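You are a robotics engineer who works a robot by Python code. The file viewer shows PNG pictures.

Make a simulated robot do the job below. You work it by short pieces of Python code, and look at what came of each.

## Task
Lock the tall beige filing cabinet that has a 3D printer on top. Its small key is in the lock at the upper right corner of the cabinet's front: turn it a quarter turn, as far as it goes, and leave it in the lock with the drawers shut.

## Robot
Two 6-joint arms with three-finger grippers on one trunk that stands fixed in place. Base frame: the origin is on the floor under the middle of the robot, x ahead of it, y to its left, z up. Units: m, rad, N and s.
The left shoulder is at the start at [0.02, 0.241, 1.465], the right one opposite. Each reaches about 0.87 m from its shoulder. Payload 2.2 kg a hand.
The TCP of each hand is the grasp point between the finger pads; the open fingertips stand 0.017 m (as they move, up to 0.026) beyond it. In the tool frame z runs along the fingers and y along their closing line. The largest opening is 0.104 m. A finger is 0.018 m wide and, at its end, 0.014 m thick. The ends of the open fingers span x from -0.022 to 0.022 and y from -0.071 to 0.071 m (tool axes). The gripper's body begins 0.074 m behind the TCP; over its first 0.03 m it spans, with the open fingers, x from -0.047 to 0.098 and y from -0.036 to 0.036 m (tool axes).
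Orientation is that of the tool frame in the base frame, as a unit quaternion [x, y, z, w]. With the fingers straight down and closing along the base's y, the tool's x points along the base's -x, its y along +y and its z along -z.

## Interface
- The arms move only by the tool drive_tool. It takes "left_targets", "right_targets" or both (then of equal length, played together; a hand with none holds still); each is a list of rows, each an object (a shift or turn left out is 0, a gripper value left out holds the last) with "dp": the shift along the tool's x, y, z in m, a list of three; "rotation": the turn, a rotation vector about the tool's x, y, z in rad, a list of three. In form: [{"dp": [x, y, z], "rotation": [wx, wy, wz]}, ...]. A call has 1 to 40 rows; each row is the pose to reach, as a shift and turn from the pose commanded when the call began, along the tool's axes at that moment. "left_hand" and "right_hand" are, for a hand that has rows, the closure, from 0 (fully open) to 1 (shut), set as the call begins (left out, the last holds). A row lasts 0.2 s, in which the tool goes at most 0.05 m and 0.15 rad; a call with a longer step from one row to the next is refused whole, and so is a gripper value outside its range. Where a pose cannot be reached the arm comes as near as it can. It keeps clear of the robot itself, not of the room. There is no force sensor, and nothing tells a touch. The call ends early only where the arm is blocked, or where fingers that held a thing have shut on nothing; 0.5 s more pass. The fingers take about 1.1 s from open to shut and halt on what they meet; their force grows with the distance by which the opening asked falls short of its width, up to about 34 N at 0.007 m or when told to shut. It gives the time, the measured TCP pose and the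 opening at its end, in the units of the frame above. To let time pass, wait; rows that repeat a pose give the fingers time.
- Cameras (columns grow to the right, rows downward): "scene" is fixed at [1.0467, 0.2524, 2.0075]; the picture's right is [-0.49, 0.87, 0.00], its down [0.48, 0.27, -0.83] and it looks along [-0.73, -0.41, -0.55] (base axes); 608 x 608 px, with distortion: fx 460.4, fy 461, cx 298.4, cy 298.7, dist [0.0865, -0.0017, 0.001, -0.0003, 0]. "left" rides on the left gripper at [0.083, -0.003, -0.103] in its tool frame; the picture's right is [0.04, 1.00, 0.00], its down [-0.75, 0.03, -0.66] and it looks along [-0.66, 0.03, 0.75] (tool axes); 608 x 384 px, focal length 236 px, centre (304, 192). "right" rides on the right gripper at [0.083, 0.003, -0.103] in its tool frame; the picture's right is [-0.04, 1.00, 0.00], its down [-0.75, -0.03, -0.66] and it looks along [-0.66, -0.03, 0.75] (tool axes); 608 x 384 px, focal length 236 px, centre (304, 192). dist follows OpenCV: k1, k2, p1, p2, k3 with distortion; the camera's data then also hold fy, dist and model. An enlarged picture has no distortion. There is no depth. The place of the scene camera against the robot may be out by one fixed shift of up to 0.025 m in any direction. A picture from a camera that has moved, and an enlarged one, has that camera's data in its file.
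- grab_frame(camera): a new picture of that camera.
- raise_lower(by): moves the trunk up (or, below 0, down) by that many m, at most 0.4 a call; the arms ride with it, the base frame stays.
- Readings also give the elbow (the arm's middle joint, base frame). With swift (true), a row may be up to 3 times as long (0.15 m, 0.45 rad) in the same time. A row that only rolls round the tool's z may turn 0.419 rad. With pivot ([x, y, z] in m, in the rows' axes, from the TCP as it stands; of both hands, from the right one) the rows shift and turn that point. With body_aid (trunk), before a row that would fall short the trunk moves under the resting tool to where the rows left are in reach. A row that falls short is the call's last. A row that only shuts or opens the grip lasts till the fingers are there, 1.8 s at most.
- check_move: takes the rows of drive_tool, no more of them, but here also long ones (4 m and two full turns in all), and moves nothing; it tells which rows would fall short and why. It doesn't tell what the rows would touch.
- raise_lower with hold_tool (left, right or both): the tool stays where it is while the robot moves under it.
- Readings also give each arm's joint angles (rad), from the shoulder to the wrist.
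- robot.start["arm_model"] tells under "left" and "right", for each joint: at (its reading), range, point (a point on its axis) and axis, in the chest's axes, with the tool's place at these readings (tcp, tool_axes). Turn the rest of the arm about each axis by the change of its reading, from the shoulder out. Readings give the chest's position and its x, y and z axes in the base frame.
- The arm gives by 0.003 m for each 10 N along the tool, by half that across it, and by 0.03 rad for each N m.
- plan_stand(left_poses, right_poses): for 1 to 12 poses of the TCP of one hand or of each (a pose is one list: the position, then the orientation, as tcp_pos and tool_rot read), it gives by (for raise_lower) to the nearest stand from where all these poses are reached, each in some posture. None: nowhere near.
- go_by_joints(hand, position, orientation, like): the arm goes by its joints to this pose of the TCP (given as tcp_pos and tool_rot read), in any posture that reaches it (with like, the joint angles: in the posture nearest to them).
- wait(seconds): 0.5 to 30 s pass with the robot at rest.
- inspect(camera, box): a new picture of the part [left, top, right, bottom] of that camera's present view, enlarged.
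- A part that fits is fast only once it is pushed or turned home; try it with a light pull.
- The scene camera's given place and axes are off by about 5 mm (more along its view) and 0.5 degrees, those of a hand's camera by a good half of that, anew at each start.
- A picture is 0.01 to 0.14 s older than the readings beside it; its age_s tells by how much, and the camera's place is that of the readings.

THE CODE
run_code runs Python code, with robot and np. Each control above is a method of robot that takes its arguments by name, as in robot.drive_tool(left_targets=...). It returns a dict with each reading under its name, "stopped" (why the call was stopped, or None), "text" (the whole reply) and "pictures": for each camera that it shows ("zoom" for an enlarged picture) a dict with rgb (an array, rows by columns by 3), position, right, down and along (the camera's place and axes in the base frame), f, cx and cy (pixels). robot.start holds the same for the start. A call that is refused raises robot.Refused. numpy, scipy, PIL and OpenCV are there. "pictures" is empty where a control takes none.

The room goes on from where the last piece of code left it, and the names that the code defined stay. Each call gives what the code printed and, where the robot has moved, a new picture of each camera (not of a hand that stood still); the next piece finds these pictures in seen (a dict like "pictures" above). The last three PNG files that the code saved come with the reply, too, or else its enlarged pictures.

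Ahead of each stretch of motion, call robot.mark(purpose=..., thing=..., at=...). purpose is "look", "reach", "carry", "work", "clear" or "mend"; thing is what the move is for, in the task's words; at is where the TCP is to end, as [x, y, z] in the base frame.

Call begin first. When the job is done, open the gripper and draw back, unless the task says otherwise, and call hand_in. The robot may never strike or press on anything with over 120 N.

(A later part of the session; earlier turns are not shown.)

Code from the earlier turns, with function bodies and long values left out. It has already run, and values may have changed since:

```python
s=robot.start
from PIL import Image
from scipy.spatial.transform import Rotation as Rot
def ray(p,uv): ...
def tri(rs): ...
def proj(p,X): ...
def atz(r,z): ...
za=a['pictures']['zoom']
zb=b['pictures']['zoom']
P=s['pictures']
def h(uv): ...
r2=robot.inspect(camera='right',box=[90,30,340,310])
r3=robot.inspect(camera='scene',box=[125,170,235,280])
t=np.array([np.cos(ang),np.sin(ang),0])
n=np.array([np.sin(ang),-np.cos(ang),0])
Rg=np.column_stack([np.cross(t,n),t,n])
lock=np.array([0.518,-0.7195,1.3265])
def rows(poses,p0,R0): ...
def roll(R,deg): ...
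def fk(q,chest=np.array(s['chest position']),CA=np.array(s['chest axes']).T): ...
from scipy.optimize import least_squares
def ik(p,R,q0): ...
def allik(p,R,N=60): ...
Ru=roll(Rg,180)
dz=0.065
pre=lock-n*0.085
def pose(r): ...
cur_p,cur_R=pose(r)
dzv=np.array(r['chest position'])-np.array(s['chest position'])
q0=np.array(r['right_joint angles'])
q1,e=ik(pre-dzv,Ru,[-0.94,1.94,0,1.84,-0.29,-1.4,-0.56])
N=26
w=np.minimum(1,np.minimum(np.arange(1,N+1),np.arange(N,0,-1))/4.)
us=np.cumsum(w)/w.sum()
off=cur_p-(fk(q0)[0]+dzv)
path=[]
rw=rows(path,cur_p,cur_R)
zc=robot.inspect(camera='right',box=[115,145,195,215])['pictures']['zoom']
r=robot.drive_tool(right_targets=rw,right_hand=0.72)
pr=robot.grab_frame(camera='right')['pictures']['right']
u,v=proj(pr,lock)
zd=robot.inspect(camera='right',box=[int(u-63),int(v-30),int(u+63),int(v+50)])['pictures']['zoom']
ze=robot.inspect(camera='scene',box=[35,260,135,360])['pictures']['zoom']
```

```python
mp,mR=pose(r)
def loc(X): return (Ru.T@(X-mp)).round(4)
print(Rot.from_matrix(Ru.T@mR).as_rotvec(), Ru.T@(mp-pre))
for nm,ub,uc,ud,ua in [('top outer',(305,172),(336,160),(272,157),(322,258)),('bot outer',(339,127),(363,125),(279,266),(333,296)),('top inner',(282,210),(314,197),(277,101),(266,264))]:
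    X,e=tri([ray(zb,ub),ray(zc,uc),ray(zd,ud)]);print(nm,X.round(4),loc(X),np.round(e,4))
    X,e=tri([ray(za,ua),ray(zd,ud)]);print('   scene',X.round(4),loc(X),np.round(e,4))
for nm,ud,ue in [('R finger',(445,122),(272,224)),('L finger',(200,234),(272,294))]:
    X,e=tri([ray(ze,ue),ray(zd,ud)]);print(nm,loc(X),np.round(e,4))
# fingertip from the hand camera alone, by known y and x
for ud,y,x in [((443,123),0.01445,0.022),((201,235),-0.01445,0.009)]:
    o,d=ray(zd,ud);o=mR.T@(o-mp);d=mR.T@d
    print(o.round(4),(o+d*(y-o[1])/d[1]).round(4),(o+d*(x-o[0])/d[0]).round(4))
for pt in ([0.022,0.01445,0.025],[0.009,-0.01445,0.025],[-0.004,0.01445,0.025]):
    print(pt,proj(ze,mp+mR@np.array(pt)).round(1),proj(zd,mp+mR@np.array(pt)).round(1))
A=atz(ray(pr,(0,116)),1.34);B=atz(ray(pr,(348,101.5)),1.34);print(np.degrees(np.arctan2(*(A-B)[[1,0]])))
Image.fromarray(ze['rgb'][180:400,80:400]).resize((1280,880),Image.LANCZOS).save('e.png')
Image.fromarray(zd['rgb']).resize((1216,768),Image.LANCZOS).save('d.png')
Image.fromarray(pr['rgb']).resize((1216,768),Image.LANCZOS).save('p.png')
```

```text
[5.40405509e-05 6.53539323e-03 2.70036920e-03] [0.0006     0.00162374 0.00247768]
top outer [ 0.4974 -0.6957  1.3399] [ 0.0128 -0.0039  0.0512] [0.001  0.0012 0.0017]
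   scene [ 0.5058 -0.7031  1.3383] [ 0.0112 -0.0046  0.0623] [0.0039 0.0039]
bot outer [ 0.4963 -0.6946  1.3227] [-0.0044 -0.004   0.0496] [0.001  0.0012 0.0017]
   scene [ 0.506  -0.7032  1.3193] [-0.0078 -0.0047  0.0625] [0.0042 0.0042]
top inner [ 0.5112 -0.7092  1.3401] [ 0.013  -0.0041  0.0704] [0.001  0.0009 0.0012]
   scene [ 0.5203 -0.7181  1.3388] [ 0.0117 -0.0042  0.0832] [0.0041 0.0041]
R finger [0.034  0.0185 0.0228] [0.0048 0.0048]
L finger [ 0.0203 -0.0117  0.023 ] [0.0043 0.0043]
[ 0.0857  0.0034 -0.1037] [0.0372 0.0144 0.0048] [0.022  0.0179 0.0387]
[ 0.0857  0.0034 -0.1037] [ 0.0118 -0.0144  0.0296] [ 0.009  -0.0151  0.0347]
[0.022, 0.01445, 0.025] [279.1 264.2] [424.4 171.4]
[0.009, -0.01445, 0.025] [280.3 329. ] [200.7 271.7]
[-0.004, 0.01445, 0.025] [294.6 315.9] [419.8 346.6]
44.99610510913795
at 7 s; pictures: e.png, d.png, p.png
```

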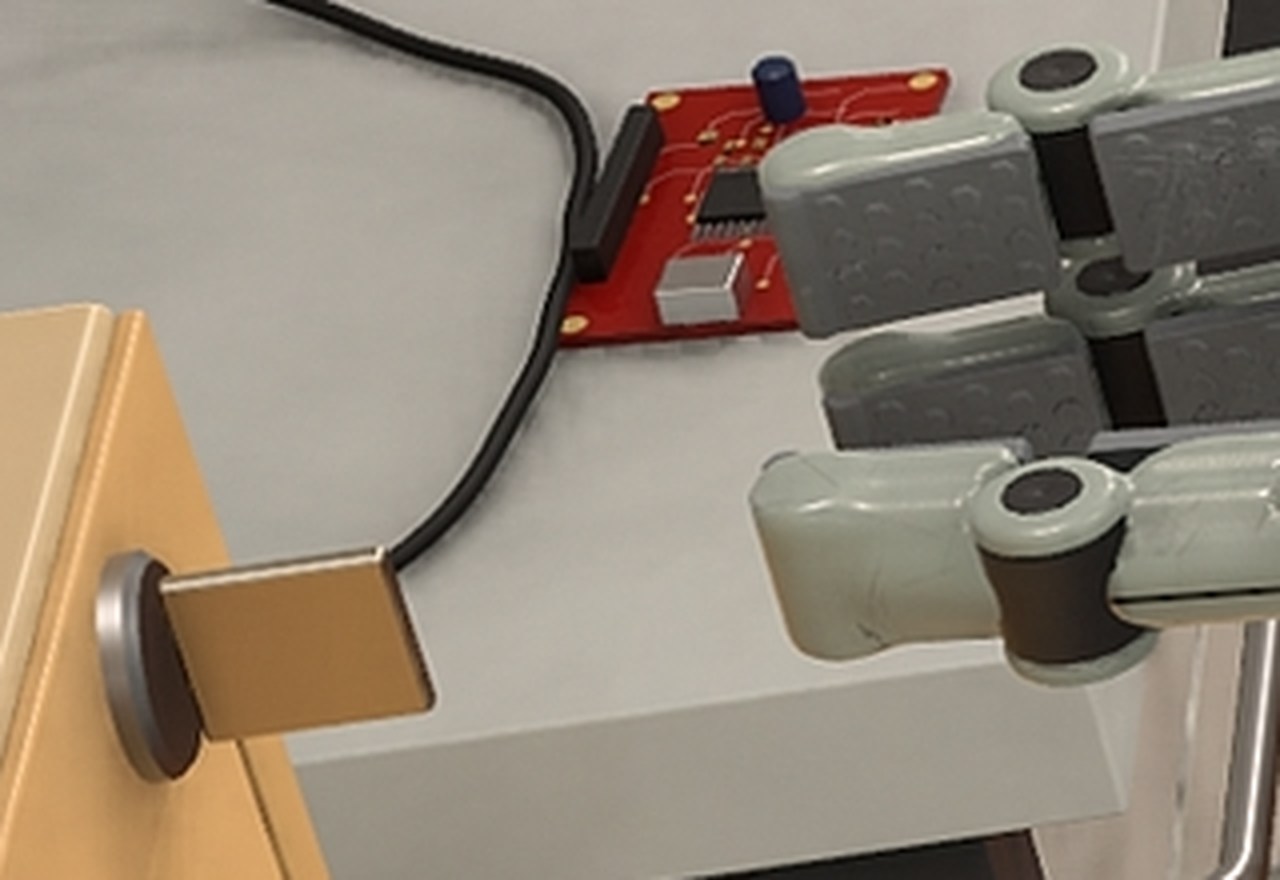

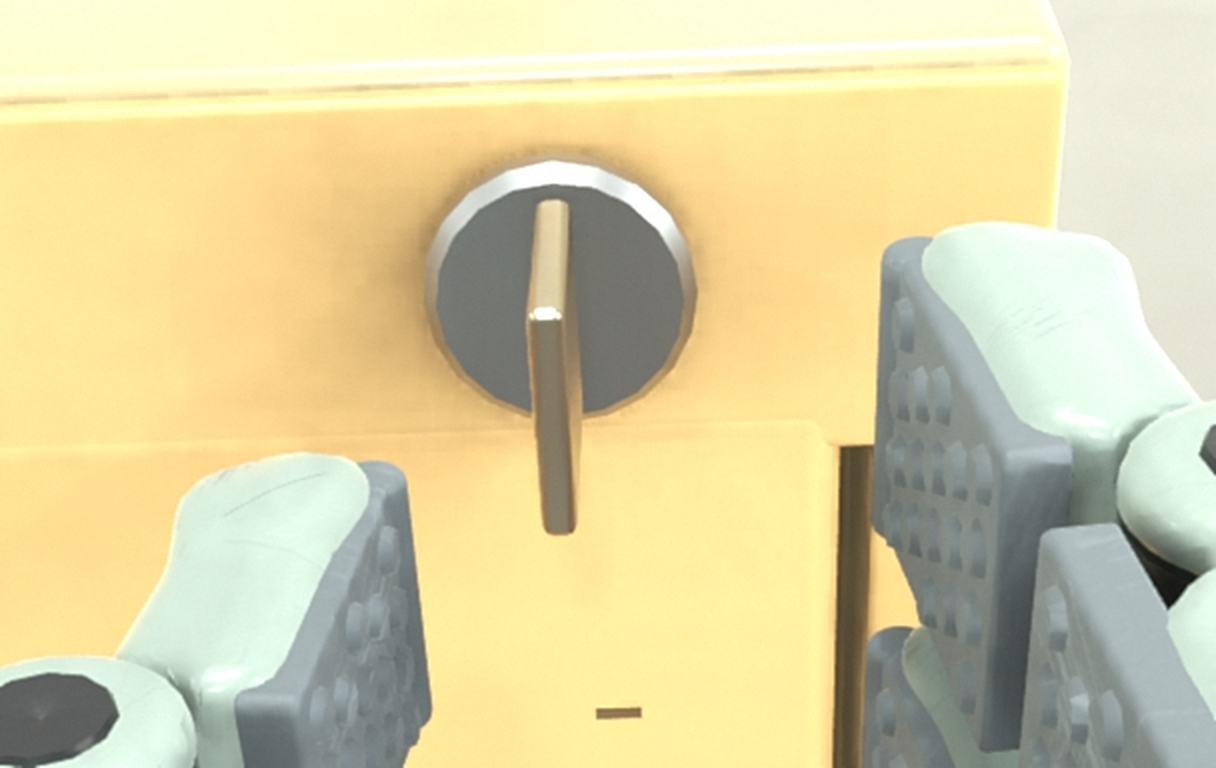

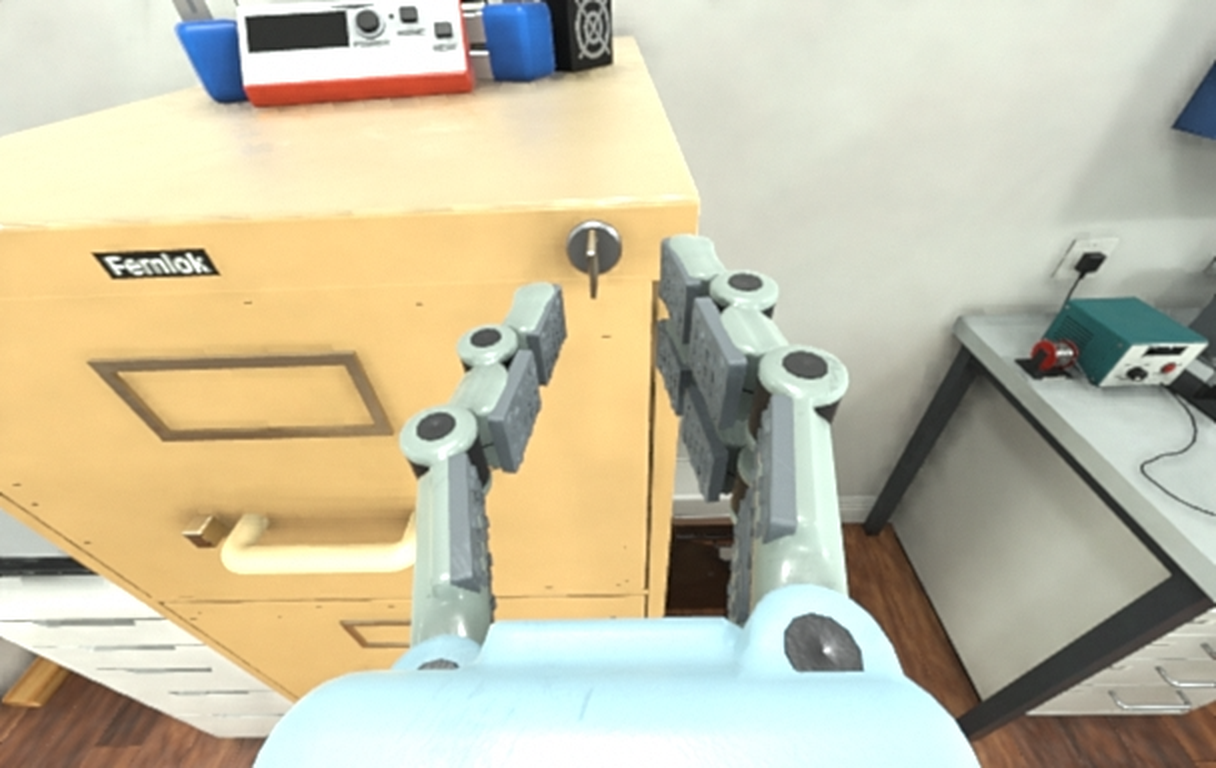

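```python
zf=robot.inspect(camera='scene',box=[0,345,100,445])['pictures']['zoom']
zg=robot.inspect(camera='right',box=[35,110,225,230])['pictures']['zoom']
zh=robot.inspect(camera='right',box=[195,105,435,257])['pictures']['zoom']
```

```text
at 7 s; pictures: 022_zoom.png, 023_zoom.png, 024_zoom.png
```

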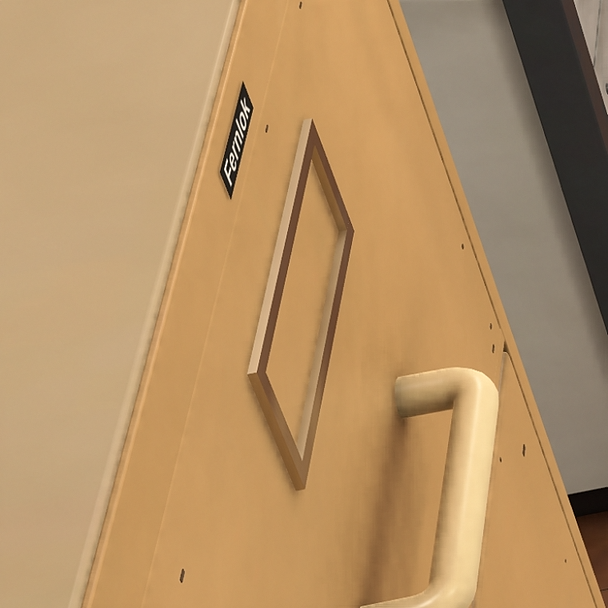

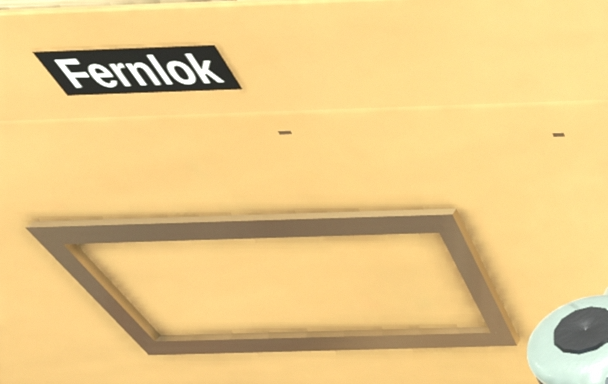

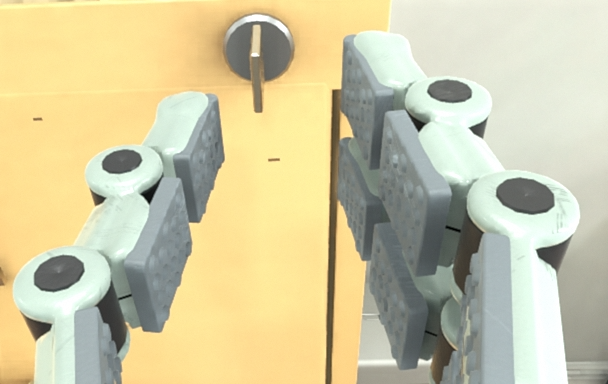

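```python
z2=r2['pictures']['zoom'];z3=r3['pictures']['zoom']
Image.fromarray(z2['rgb'][150:384,130:460]).resize((1320,936),Image.LANCZOS).save('a.png')
Image.fromarray(z3['rgb'][290:570,140:480]).resize((1360,1120),Image.LANCZOS).save('b.png')
Image.fromarray(zh['rgb']).resize((1216,768),Image.LANCZOS).save('c.png')
```

```text
at 7 s; pictures: a.png, b.png, c.png
```

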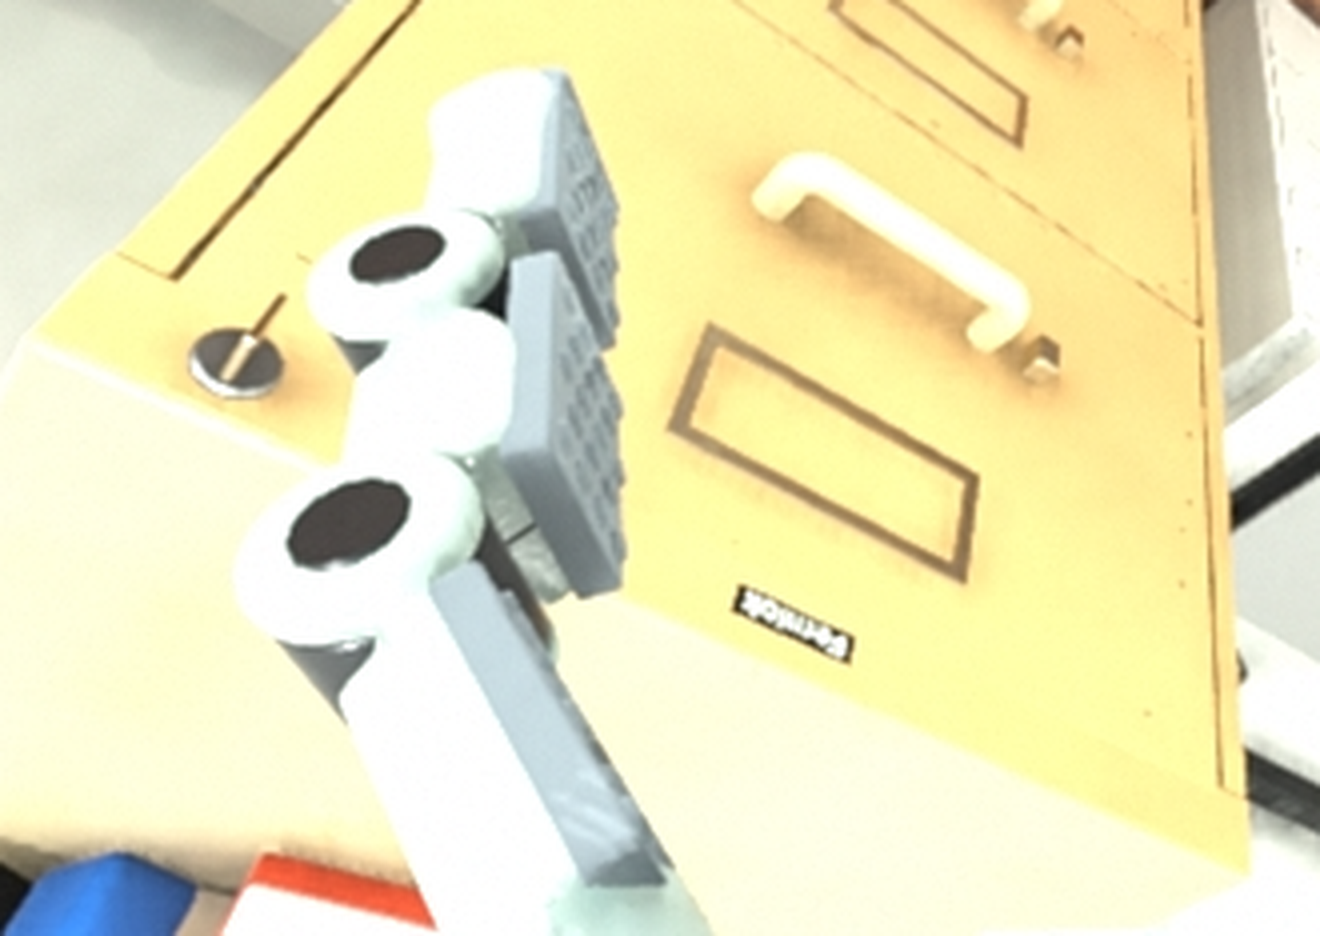

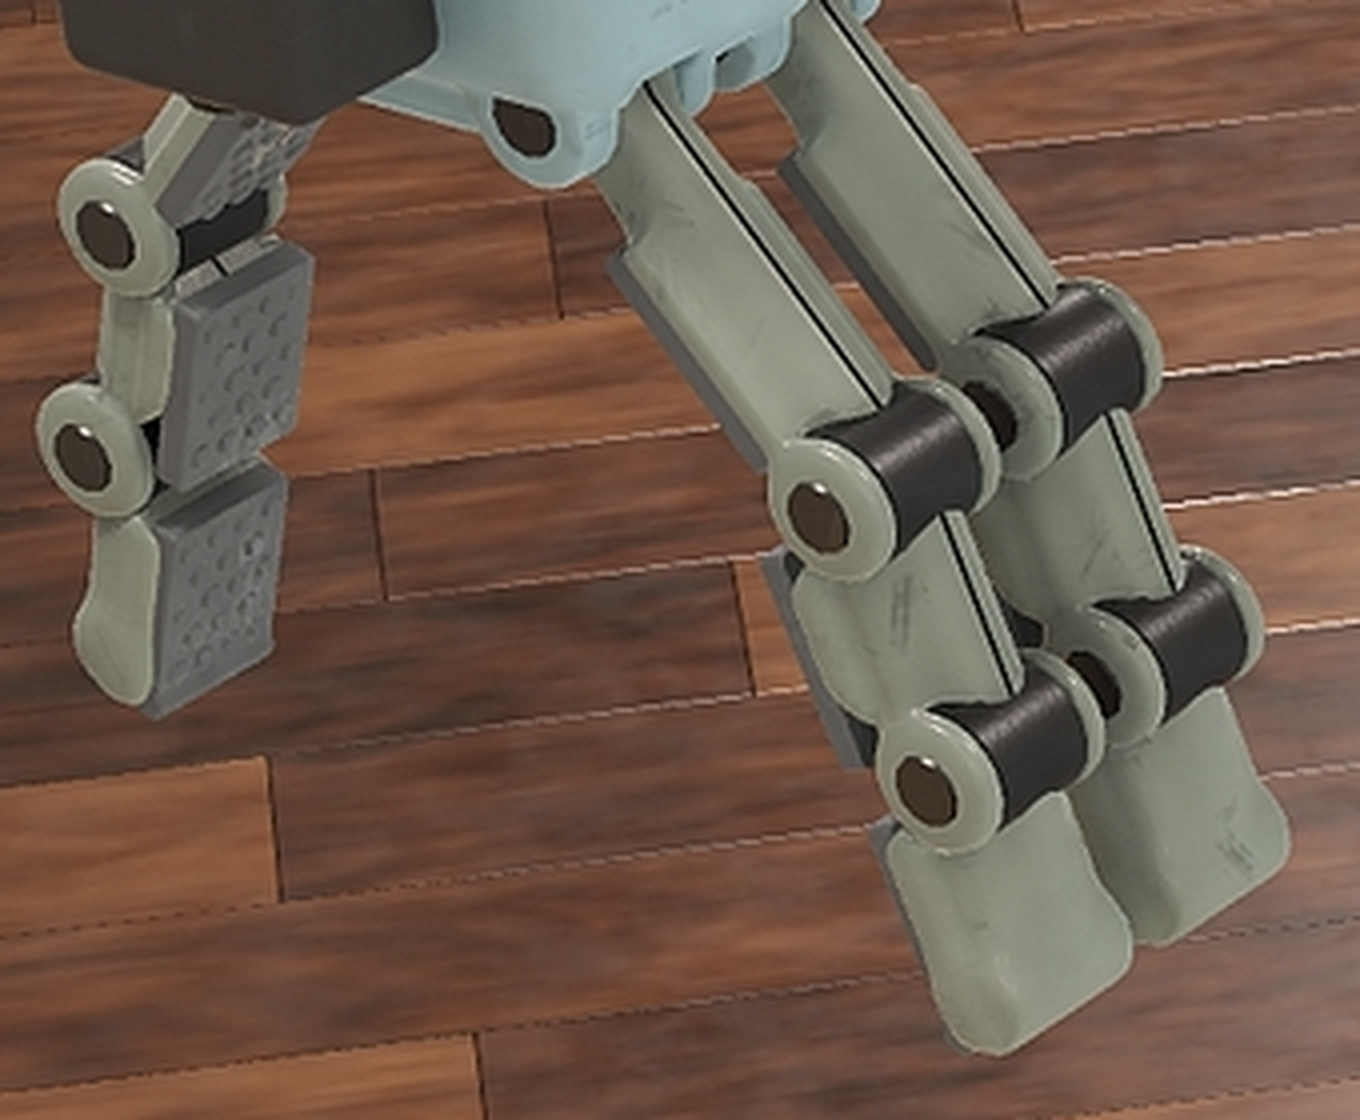

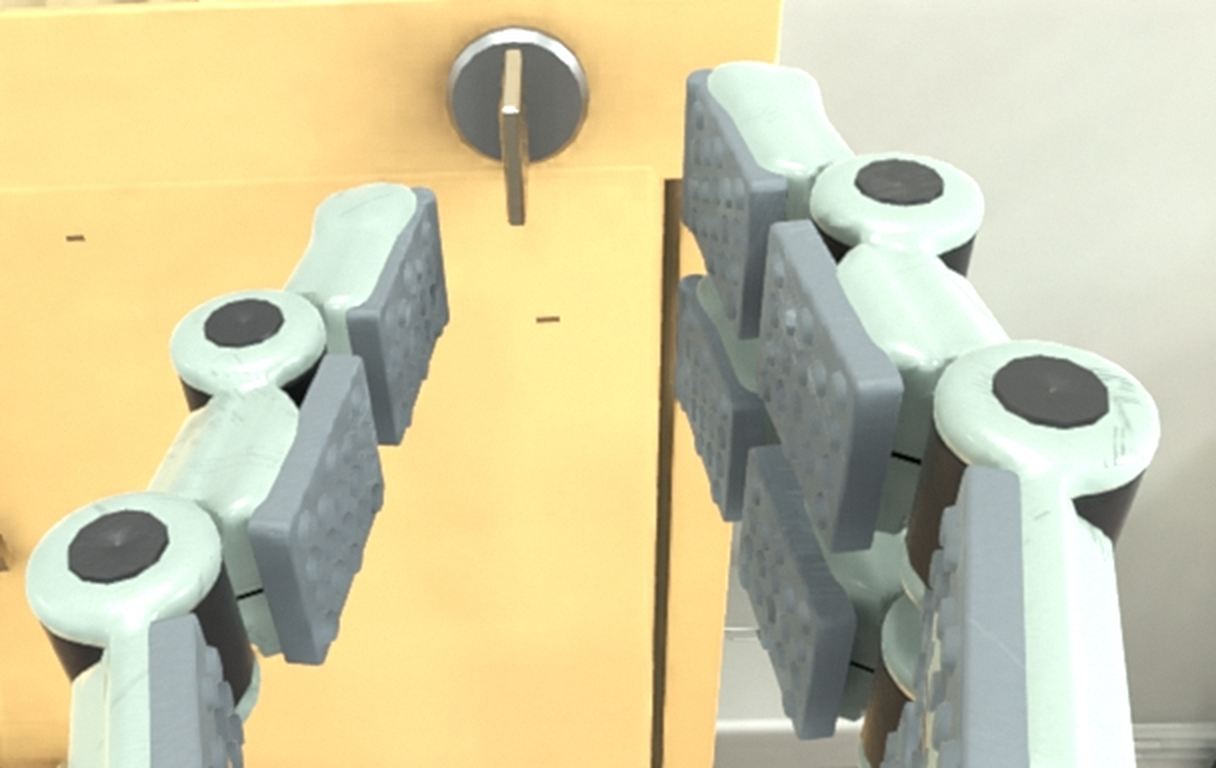

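```python
def sc(uv,k,o=(0,0)): return ((uv[0]+.5)/k-.5+o[0],(uv[1]+.5)/k-.5+o[1])
A_=lambda uv:sc(uv,4,(130,150));B_=lambda uv:sc(uv,4,(140,290));E_=lambda uv:sc(uv,4,(80,180))
def camR(p):
    return Rot.from_matrix(np.column_stack([p['right'],p['down'],p['along']])).as_matrix()
poses=[pose(s),(cur_p,cur_R),(mp,mR)]
for (p,R),c in zip(poses,(zb,zc,zd)): print((R.T@(c['position']-p)).round(4),(R.T@camR(c)).T.round(4).tolist())
# obs: (picture, pose index or None for scene, uv)
W={'kto':[(za,None,(322,258)),(zb,0,(305,172)),(zc,1,(336,160)),(zd,2,(272,157)),(ze,None,E_((385,549)))],
'kbo':[(za,None,(333,296)),(zb,0,(339,127)),(zc,1,(363,125)),(zd,2,(279,266)),(ze,None,E_((435,706)))],
'kti':[(za,None,(266,264)),(zb,0,(282,210)),(zc,1,(314,197)),(zd,2,(276,101)),(ze,None,E_((163,578)))],
'm1':[(za,None,(291.5,370)),(zb,0,(359,90)),(zc,1,(371,104)),(zd,2,(309,356))],
'm2':[(za,None,(247.5,456)),(zg,2,(559,135))],
'm3':[(zf,None,(267,129)),(zg,2,(285,133))],
'hTL':[(zf,None,(257,373)),(zg,2,(26,228)),(z2,0,A_((966,584)))],
'hTR':[(zf,None,(313,120)),(zg,2,(453,214)),(z2,0,A_((667,428)))],
'hBR':[(zf,None,(354,231)),(zg,2,(515,345)),(z2,0,A_((709,323)))],
'hBL':[(zf,None,(305,489)),(zg,2,(148,355)),(z2,0,A_((980,476)))],
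'fTL':[(zf,None,(220,172)),(zg,2,(33,52)),(z2,0,A_((850,665)))],
'fTR':[(zf,None,(243,81)),(zg,2,(215,45)),(z2,0,A_((732,611)))],
'fBR':[(zf,None,(254,107)),(zg,2,(242,89)),(z2,0,A_((741,585)))],
'fBL':[(zf,None,(231,200)),(zg,2,(68,95)),(z2,0,A_((855,638)))]}
# finger discs: (picture, cam pose idx, tool pose idx, finger x, side, ysign, param idx, uv)
F=[(z3,None,0,0,-1,-1,0,B_((105,235))),(z3,None,0,0,-1,-1,1,B_((83,457))),(z3,None,0,-1,-1,1,0,B_((818,517))),(z3,None,0,-1,-1,1,1,B_((926,791))),
(z2,0,0,0,1,-1,0,A_((349,522))),(z2,0,0,0,1,-1,1,A_((397,253))),(P['right'],0,0,1,1,1,0,h((947,402))),(P['right'],0,0,1,1,1,1,h((918,305))),
(zh,2,2,0,1,-1,2,h((118,545))),(zh,2,2,0,1,-1,3,h((243,322))),(zh,2,2,1,1,1,2,h((1050,390))),(zh,2,2,1,1,1,3,h((899,181))),
(ze,None,2,0,1,-1,2,(421,297)),(ze,None,2,0,1,-1,3,E_((1042,490))),(ze,None,2,1,1,1,2,(419,183)),(ze,None,2,1,1,1,3,E_((1056,68)))]
Rm=Rot.from_matrix([R.T@camR(c) for (p,R),c in zip(poses,(zb,zc,zd))]).mean().as_matrix();pm=np.array([0.083,0.003,-0.103])
def BA(poses,W,F,g0):
    names=list(W);nP=len(poses);ng=len(g0)
    X0=np.array([tri([ray(o[0],o[2]) for o in W[k]])[0] for k in names])
    def unpack(x):
        TP=[(p+x[12+6*i:15+6*i],R@Rot.from_rotvec(x[15+6*i:18+6*i]).as_matrix()) for i,(p,R) in enumerate(poses)]
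        k=12+6*nP
        return TP,x[k:k+2],x[k+2:k+2+2*ng].reshape(-1,2),x[k+2+2*ng:].reshape(-1,3)
    def cam(x,TP,pic,i):
        if i is None: c=pic['position']+x[6:9];R=camR(pic)@Rot.from_rotvec(x[9:12]).as_matrix()
        else: c=TP[i][0]+TP[i][1]@(pm+x[0:3]);R=TP[i][1]@Rm@Rot.from_rotvec(x[3:6]).as_matrix()
        return dict(position=c,right=R[:,0],down=R[:,1],along=R[:,2],f=pic['f'],cx=pic['cx'],cy=pic['cy'])
    def f(x):
        TP,(a_,fx),G,X=unpack(x)
        res=[x[0:3]/.003,x[3:6]/.005,x[6:9]/.015,x[9:12]/.009,[(fx-.013)/.0005]]
        for i in range(nP): res+=[x[12+6*i:15+6*i]/.0012,x[15+6*i:18+6*i]/.002]
        for k,Xk in zip(names,X):
            for pic,i,uv in W[k]: res.append((proj(cam(x,TP,pic,i),Xk)-uv)/1.2)
        for pic,i,j,fi,sd,ys,g,uv in F:
            Xk=TP[j][0]+TP[j][1]@np.array([fi*fx+sd*a_,ys*G[g,0],G[g,1]])
            res.append((proj(cam(x,TP,pic,i),Xk)-uv)/1.2)
        return np.concatenate(res)
    x0=np.r_[np.zeros(12+6*nP),.011,.013,np.ravel(g0),X0.ravel()]
    o=least_squares(f,x0,x_scale=.001)
    TP,af,G,X=unpack(o.x)
    print('rms',np.sqrt(np.mean(o.fun**2)),'max',abs(o.fun).max());print(o.x[:12+6*nP].reshape(-1,6).round(4));print(af.round(4),G.round(4).tolist())
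    return TP,dict(zip(names,X)),(lambda pic,i:cam(o.x,TP,pic,i)),o
g0=[[.06,-.03],[.06,-.005],[.023,-.025],[.023,0.]]
TP,X,cm,o=BA(poses,W,F,g0)
for k in X: print(k,X[k].round(4),(Ru.T@(X[k]-TP[2][0])).round(4))
for nm,ud,ue in [('R finger',(445,122),(272,224)),('L finger',(200,234),(272,294))]:
    Y,e=tri([ray(cm(ze,None),ue),ray(cm(zd,2),ud)]);print(nm,(TP[2][1].T@(Y-TP[2][0])).round(4),np.round(e,4))
print(Rot.from_matrix(Ru.T@TP[2][1]).as_rotvec())
```

```text
[ 0.0848  0.0029 -0.1047] [[-0.0386, 0.9993, -0.0019], [-0.7528, -0.0304, -0.6575], [-0.6571, -0.0239, 0.7534]]
[ 0.0826  0.002  -0.1037] [[-0.0403, 0.9992, -0.0009], [-0.7524, -0.0309, -0.658], [-0.6575, -0.0258, 0.753]]
[ 0.0857  0.0034 -0.1037] [[-0.0396, 0.9992, 0.0002], [-0.7544, -0.0298, -0.6557], [-0.6552, -0.0261, 0.755]]
rms 0.4554027661688544 max 2.069181956543389
[[-0.0046 -0.0011  0.0039 -0.0005  0.0009 -0.0034]
 [ 0.0108  0.0017 -0.01    0.0042  0.0072 -0.005 ]
 [-0.0003  0.0004 -0.0002 -0.0005 -0.0002  0.0006]
 [ 0.0002  0.0002  0.0001  0.     -0.0004  0.    ]
 [ 0.0001 -0.0005  0.0002  0.001   0.0001 -0.0001]]
[0.0127 0.013 ] [[0.0532, -0.0451], [0.0625, -0.0169], [0.0343, -0.035], [0.0304, -0.0052]]
kto [ 0.5071 -0.7011  1.3295] [ 0.0022 -0.0073  0.0614]
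kbo [ 0.5074 -0.7013  1.3104] [-0.0169 -0.0073  0.0617]
kti [ 0.5217 -0.7154  1.3297] [ 0.0023 -0.0074  0.0818]
m1 [ 0.5227 -0.7211  1.275 ] [-0.0523 -0.0041  0.0865]
m2 [ 0.5827 -0.6616  1.2956] [-0.0317 -0.0887  0.087 ]
m3 [ 0.6379 -0.6064  1.2992] [-0.0281 -0.1667  0.0872]
hTL [ 0.7041 -0.5362  1.2705] [-0.0568 -0.2631  0.0844]
hTR [ 0.6088 -0.6316  1.2706] [-0.0567 -0.1283  0.0843]
hBR [ 0.6087 -0.6311  1.2131] [-0.1142 -0.1285  0.0839]
hBL [ 0.7038 -0.5361  1.2126] [-0.1147 -0.263   0.0842]
fTL [ 0.6762 -0.5685  1.3257] [-0.0016 -0.2206  0.0875]
fTR [ 0.6413 -0.6034  1.3257] [-0.0016 -0.1712  0.0874]
fBR [ 0.641  -0.6033  1.3132] [-0.0141 -0.1711  0.0871]
fBL [ 0.6763 -0.5685  1.313 ] [-0.0144 -0.2206  0.0876]
R finger [0.0253 0.0149 0.0213] [0.001 0.001]
L finger [ 0.0109 -0.0143  0.0224] [0.0002 0.0002]
[0.00100429 0.0066     0.00257115]
at 7 s; pictures: none, as the robot has not moved
```

```python
for nm,ud,ue in [('Rup top',(752,185),(1030,140)),('Rup bot',(738,338),(1060,290)),('Rlow top',(733,405),(1085,348)),('Rup tip top',(688,76),(762,192)),('Rup tip bot',(682,218),(805,340)),('Rlow tip top',(679,282),(822,400))]:
    Y,e=tri([ray(cm(ze,None),E_(ue)),ray(cm(zh,2),h(ud))]);print(nm,(TP[2][1].T@(Y-TP[2][0])).round(4),np.round(e,4))
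d=X['hTL']-X['hTR'];print(np.degrees(np.arctan2(d[1],d[0])))
```

```text
Rup top [ 0.0248  0.018  -0.0031] [0.0002 0.0002]
Rup bot [ 0.0066  0.0179 -0.002 ] [0. 0.]
Rlow top [-0.001   0.0179 -0.003 ] [0.0002 0.0002]
Rup tip top [0.0243 0.0146 0.0224] [0.0007 0.0007]
Rup tip bot [0.0066 0.0144 0.0224] [0.0003 0.0003]
Rlow tip top [-0.0016  0.0145  0.0222] [0.0009 0.0009]
45.03373339306886
at 7 s; pictures: none, as the robot has not moved
```

```python
D=np.array([-0.0095,-0.0074,0.0545])
robot.mark(purpose='reach',thing='small key in the filing cabinet lock',at=[float(x) for x in mp+Ru@D])
rw=[]
for u,l in zip([.12,.36,.62,.83,.95,1],[.25,.62,.9,1,1,1]):
    rw.append({'dp':[D[0]*l,D[1]*l,D[2]*u],'rotation':[0,-0.004*l,-0.002*l]})
r=robot.drive_tool(right_targets=rw,right_hand=0.84);print(r['text'])
p3,R3=pose(r)
zi=robot.inspect(camera='right',box=[241,125,367,205])['pictures']['zoom']
zj=robot.inspect(camera='scene',box=[20,265,120,365])['pictures']['zoom']
```

```text
time_s: 8.8
left_tcp_pos: [0.2669, 0.3305, 1.4786]
left_tool_rot: [0.0, 1.0, 0.0, 0.0]
left_finger_gap: 0.1043
left_joint angles: [0.206, 2.429, 0.0, 2.368, -0.766, 1.173, -2.609]
left_elbow: [-0.0033, 0.4657, 1.796]
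right_tcp_pos: [0.5032, -0.6935, 1.3177]
right_tool_rot: [0.656, -0.269, 0.652, 0.269]
right_finger_gap: 0.0169
right_joint angles: [-1.07, 2.122, 0.0, 1.625, -0.166, -1.272, -0.38]
right_elbow: [0.1897, -0.5332, 1.5921]
right joints allow a turn about the tool's z of: [3.316, -2.618]
trunk travel left (down, up): [-0.726, 0.015]
chest position: [-0.0001, -0.0001, 1.5342]
chest axes: [[1.0, 0.0, -0.0001], [0.0, 1.0, 0.0], [0.0001, 0.0, 1.0]]
at 9 s; pictures: scene, right, 026_zoom.png, 027_zoom.png
```

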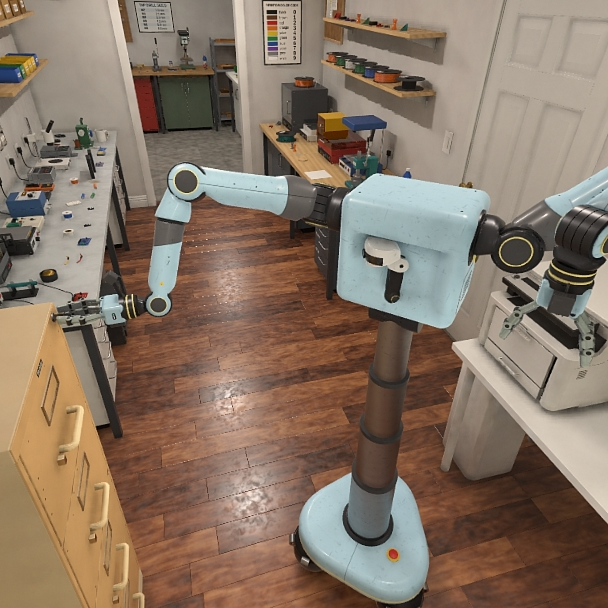

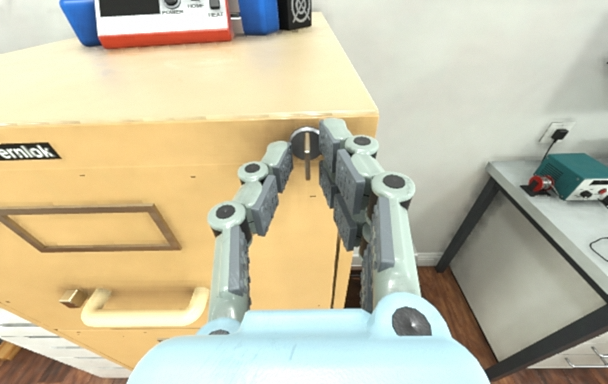

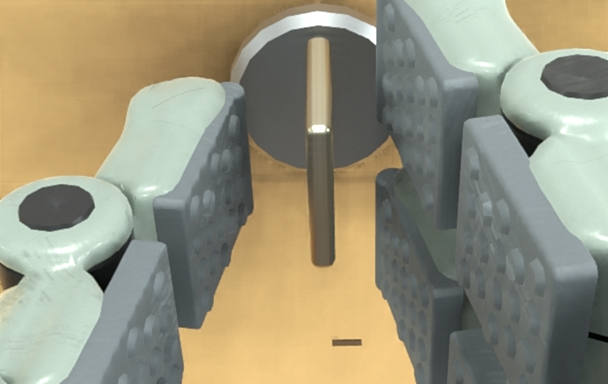

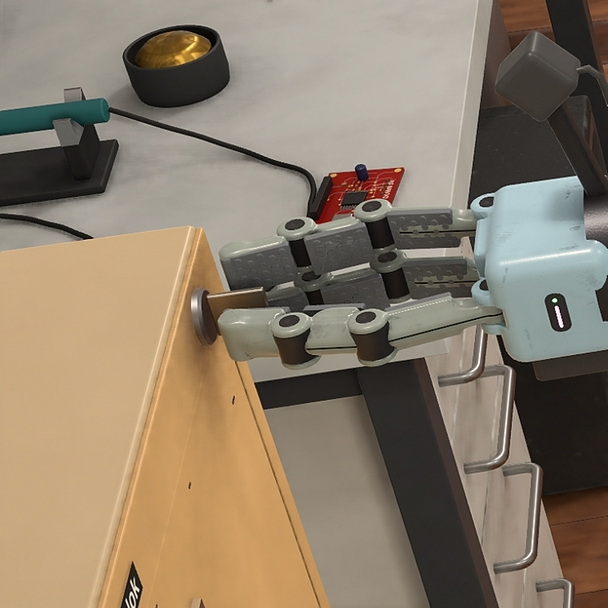

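```python
def hcam(pic,p,R):
    c=p+R@(pm+o.x[0:3]);Rc=R@Rm@Rot.from_rotvec(o.x[3:6]).as_matrix()
    return dict(position=c,right=Rc[:,0],down=Rc[:,1],along=Rc[:,2],f=pic['f'],cx=pic['cx'],cy=pic['cy'])
obs={'kto':(319,129),'kbo':(323,265),'kti':(318,38),'m1':(347,342.5)}
f=lambda x:np.r_[np.concatenate([proj(hcam(zi,p3+x[:3],R3@Rot.from_rotvec(x[3:]).as_matrix()),X[k])-uv for k,uv in obs.items()])/1.5,x[:3]/.002,x[3:]/.002]
oo=least_squares(f,np.zeros(6),x_scale=.001);print(oo.x.round(4),oo.fun.round(1))
p3f=p3+oo.x[:3];R3f=R3@Rot.from_rotvec(oo.x[3:]).as_matrix()
for k in obs: print(k,(R3f.T@(X[k]-p3f)).round(4))
for nm,ud,ue in [('Rup prox top',(448,78),(283,240)),('Rup prox bot',(441,227),(291,277)),('Rlow prox top',(436,293),(297,292)),('Rup tip bot',(377,99),(231,289)),('L disc',(57,207),(289,320)),('R disc',(578,76),(294,224))]:
    Y,e=tri([ray(cm(zj,None),ue),ray(hcam(zi,p3f,R3f),ud)]);print(nm,(R3f.T@(Y-p3f)).round(4),np.round(e,4))
print(Rot.from_matrix(Ru.T@R3f).as_rotvec())
Image.fromarray(zj['rgb'][200:380,170:410]).resize((1200,900),Image.LANCZOS).save('e.png')
```

```text
[-0.0004 -0.0017 -0.0016  0.0002 -0.0001 -0.0002] [ 0.3 -0.2  0.1 -0.2 -0.5  0.5  0.2 -0.1 -0.2 -0.9 -0.8  0.1 -0.  -0.1]
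kto [0.0134 0.0012 0.0072]
kbo [-0.0057  0.0011  0.0075]
kti [0.0137 0.0011 0.0275]
m1 [-0.041   0.0043  0.0325]
Rup prox top [ 0.0255  0.014  -0.0025] [0.001 0.001]
Rup prox bot [ 0.0072  0.0142 -0.0012] [0.0011 0.0011]
Rlow prox top [-0.0007  0.0141 -0.0019] [0.0016 0.0016]
Rup tip bot [0.0098 0.0084 0.0206] [0.0007 0.0007]
L disc [ 0.0131 -0.0254 -0.0053] [0.0002 0.0002]
R disc [ 0.0261  0.0255 -0.0053] [0.0003 0.0003]
[ 0.00336609 -0.00531326 -0.00237302]
at 9 s; pictures: e.png
```

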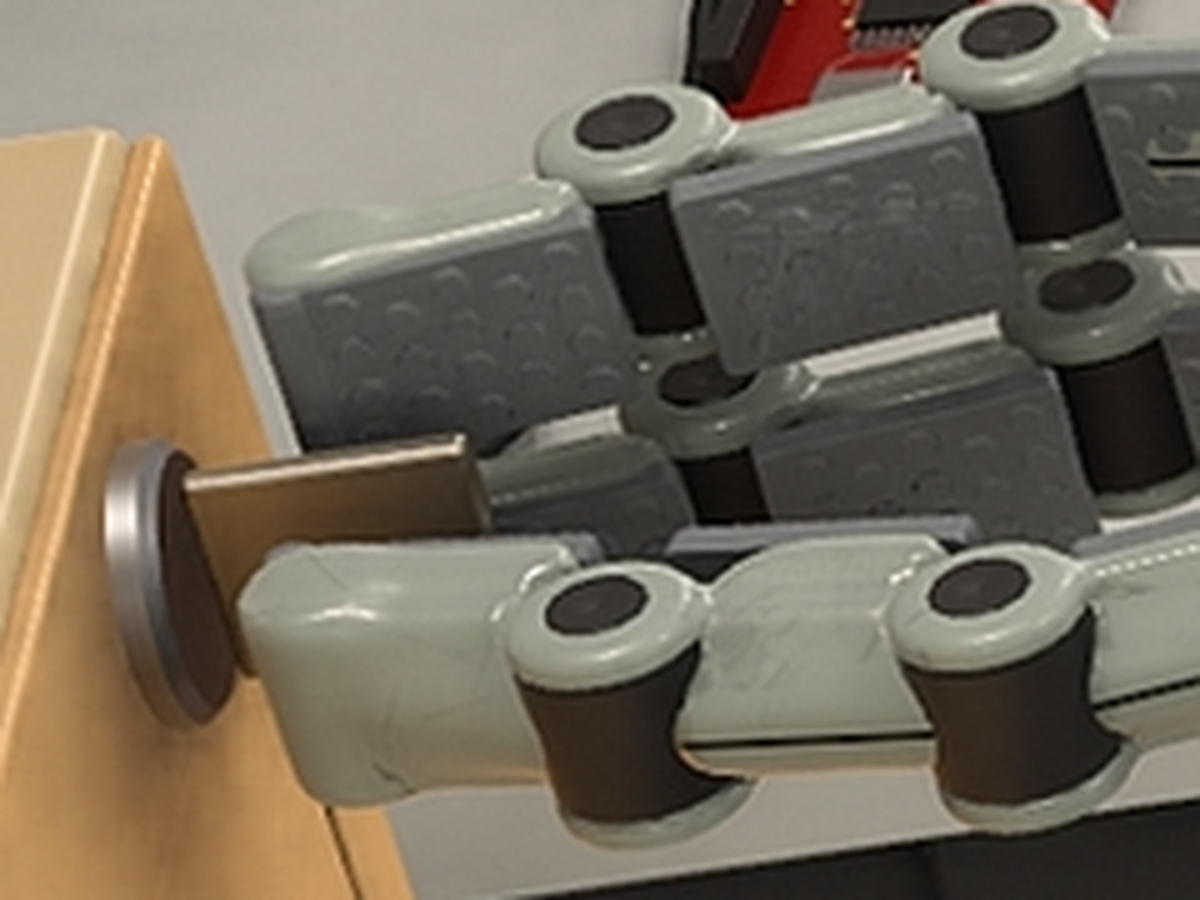

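```python
D=np.array([0.001,0.0011,0.0015])
gp=p3+Ru@D
robot.mark(purpose='reach',thing='small key in the filing cabinet lock',at=[float(x) for x in gp])
r=robot.drive_tool(right_targets=[{'dp':D.tolist()}],right_hand=1.0);print(r['text'])
p4,R4=pose(r)
zk=robot.inspect(camera='right',box=[241,110,367,190])['pictures']['zoom']
zl=robot.inspect(camera='scene',box=[20,265,120,365])['pictures']['zoom']
```

```text
time_s: 9.3
left_tcp_pos: [0.2668, 0.3307, 1.4785]
left_tool_rot: [0.0, 1.0, 0.0, 0.0]
left_finger_gap: 0.1043
left_joint angles: [0.206, 2.429, 0.0, 2.368, -0.766, 1.173, -2.609]
left_elbow: [-0.0033, 0.4657, 1.796]
right_tcp_pos: [0.5015, -0.6959, 1.3181]
right_tool_rot: [0.655, -0.27, 0.652, 0.27]
right_finger_gap: 0.0039
right_joint angles: [-1.066, 2.119, 0.0, 1.621, -0.169, -1.265, -0.384]
right_elbow: [0.1919, -0.5328, 1.5954]
right joints allow a turn about the tool's z of: [3.316, -2.618]
trunk travel left (down, up): [-0.726, 0.015]
chest position: [-0.0002, 0.0002, 1.5342]
chest axes: [[1.0, 0.0001, -0.0001], [-0.0001, 1.0, -0.0002], [0.0001, 0.0002, 1.0]]
at 9 s; pictures: scene, right, 030_zoom.png, 031_zoom.png
```

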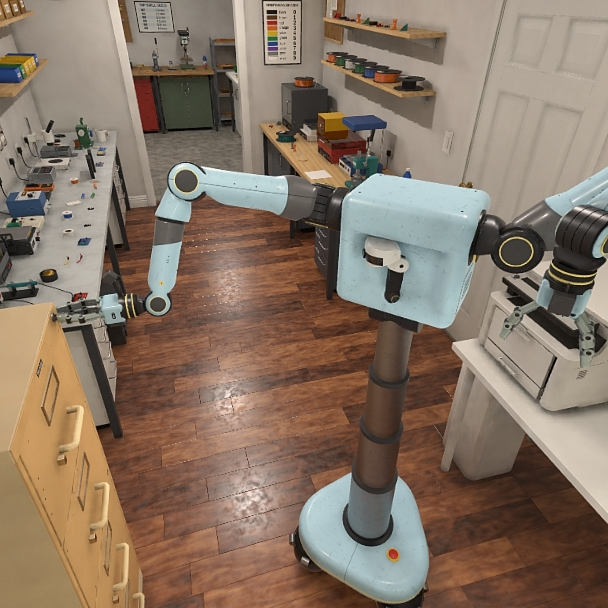

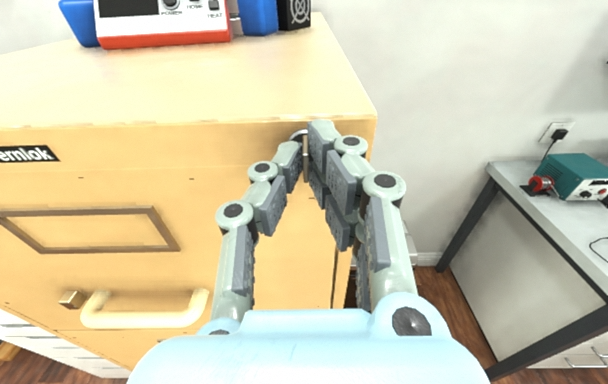

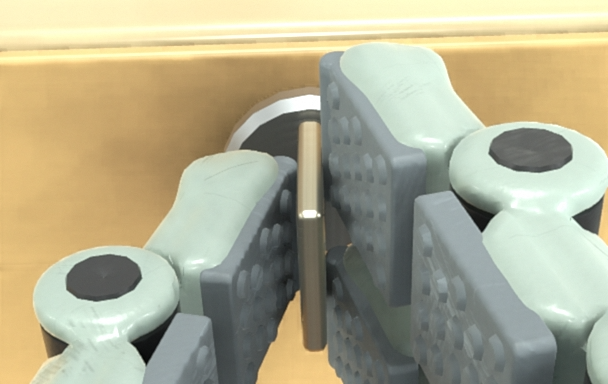

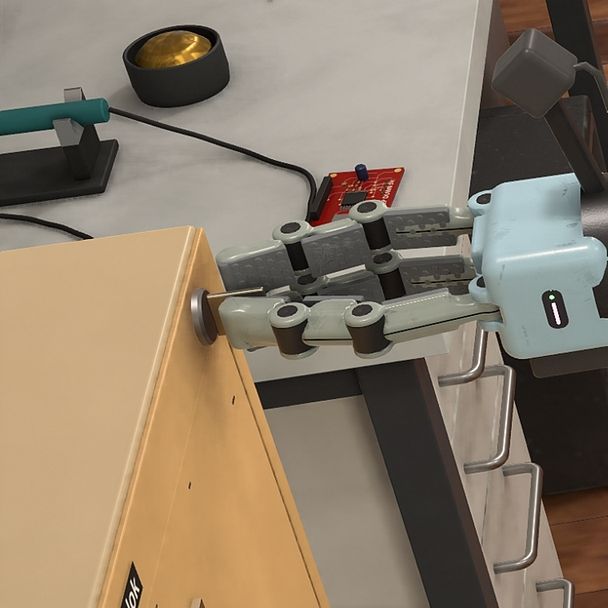

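```python
robot.mark(purpose='work',thing='small key in the filing cabinet lock',at=[float(x) for x in p4])
r=robot.drive_tool(right_targets=[{'rotation':[0,0,float(np.radians(a_))]} for a_ in (3,7,11)]);print(r['text'])
p5,R5=pose(r);print(np.degrees(Rot.from_matrix(Ru.T@R5).as_rotvec()))
zk=robot.inspect(camera='right',box=[241,110,367,190])['pictures']['zoom']
zl=robot.inspect(camera='scene',box=[20,265,120,365])['pictures']['zoom']
```

```text
time_s: 10.4
left_tcp_pos: [0.2667, 0.3308, 1.4785]
left_tool_rot: [0.0, 1.0, 0.0, 0.0]
left_finger_gap: 0.1043
left_joint angles: [0.206, 2.428, 0.0, 2.368, -0.768, 1.175, -2.608]
left_elbow: [-0.0018, 0.4652, 1.7953]
right_tcp_pos: [0.5015, -0.6959, 1.318]
right_tool_rot: [0.626, -0.331, 0.675, 0.208]
right_finger_gap: 0.0039
right_joint angles: [-1.07, 2.121, 0.0, 1.621, -0.168, -1.269, -0.19]
right_elbow: [0.1896, -0.5337, 1.5937]
right joints allow a turn about the tool's z of: [3.142, -2.793]
trunk travel left (down, up): [-0.726, 0.015]
chest position: [-0.0002, 0.0002, 1.5342]
chest axes: [[1.0, 0.0001, 0.0], [-0.0001, 1.0, -0.0002], [0.0, 0.0002, 1.0]]
[-0.10781402 -0.13666492 10.7413532 ]
at 10 s; pictures: scene, right, 034_zoom.png, 035_zoom.png
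```

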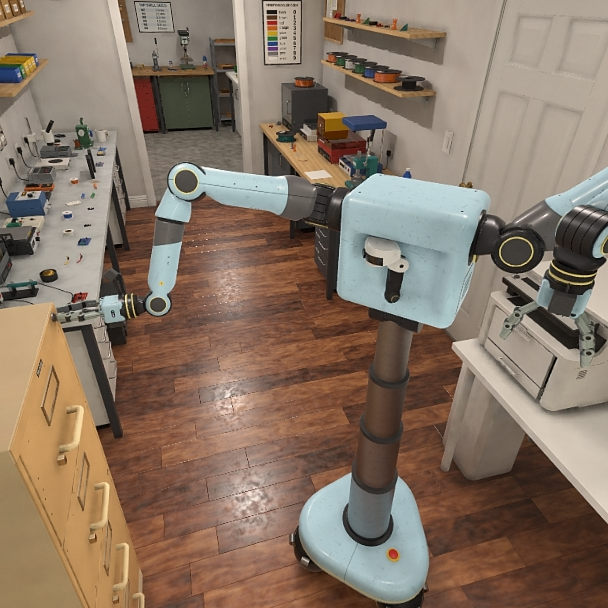

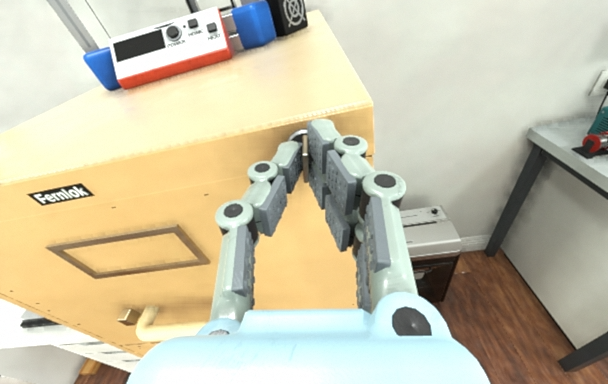

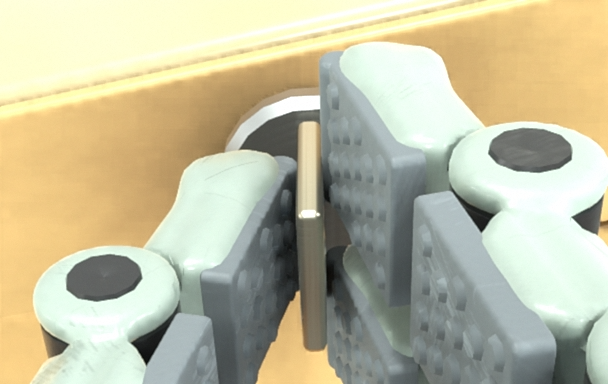

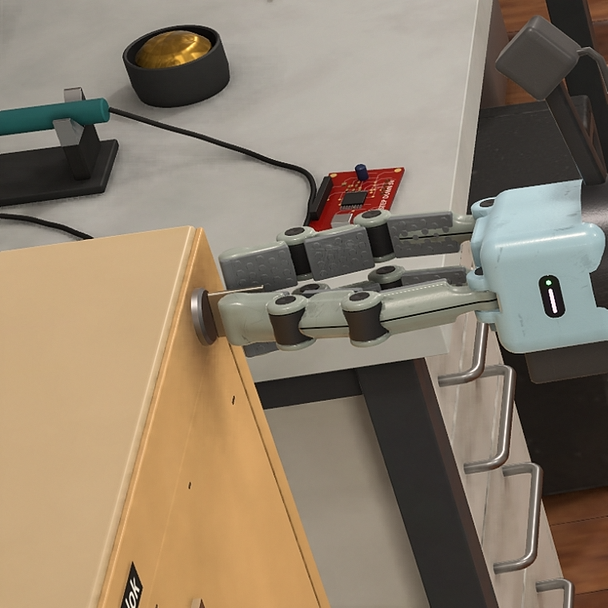

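```python
robot.mark(purpose='work',thing='small key in the filing cabinet lock',at=[float(x) for x in p5])
r=robot.drive_tool(right_targets=[{'rotation':[0,0,float(np.radians(a_))]} for a_ in (4,11,19,27,35,43,51,59,66,72,76.5,79.5,82)]);print(r['text'])
p6,R6=pose(r);print(np.degrees(Rot.from_matrix(Ru.T@R6).as_rotvec()))
zk=robot.inspect(camera='right',box=[241,110,367,190])['pictures']['zoom']
zl=robot.inspect(camera='scene',box=[20,265,120,365])['pictures']['zoom']
```

```text
time_s: 13.4
left_tcp_pos: [0.2668, 0.3303, 1.4787]
left_tool_rot: [0.0, 1.0, 0.0, 0.0]
left_finger_gap: 0.1043
left_joint angles: [0.206, 2.429, 0.0, 2.368, -0.766, 1.173, -2.609]
left_elbow: [-0.005, 0.4648, 1.7971]
right_tcp_pos: [0.5014, -0.696, 1.3179]
right_tool_rot: [-0.261, 0.659, -0.647, 0.281]
right_finger_gap: 0.0044
right_joint angles: [-1.066, 2.121, 0.0, 1.623, -0.166, -1.267, 1.222]
right_elbow: [0.1892, -0.5335, 1.5957]
right joints allow a turn about the tool's z of: [1.745, -4.189]
trunk travel left (down, up): [-0.726, 0.015]
chest position: [-0.0003, -0.0002, 1.5342]
chest axes: [[1.0, -0.0001, 0.0], [0.0001, 1.0, 0.0001], [0.0, -0.0001, 1.0]]
[-0.23580258 -0.20053919 91.86947011]
at 13 s; pictures: scene, right, 038_zoom.png, 039_zoom.png
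```

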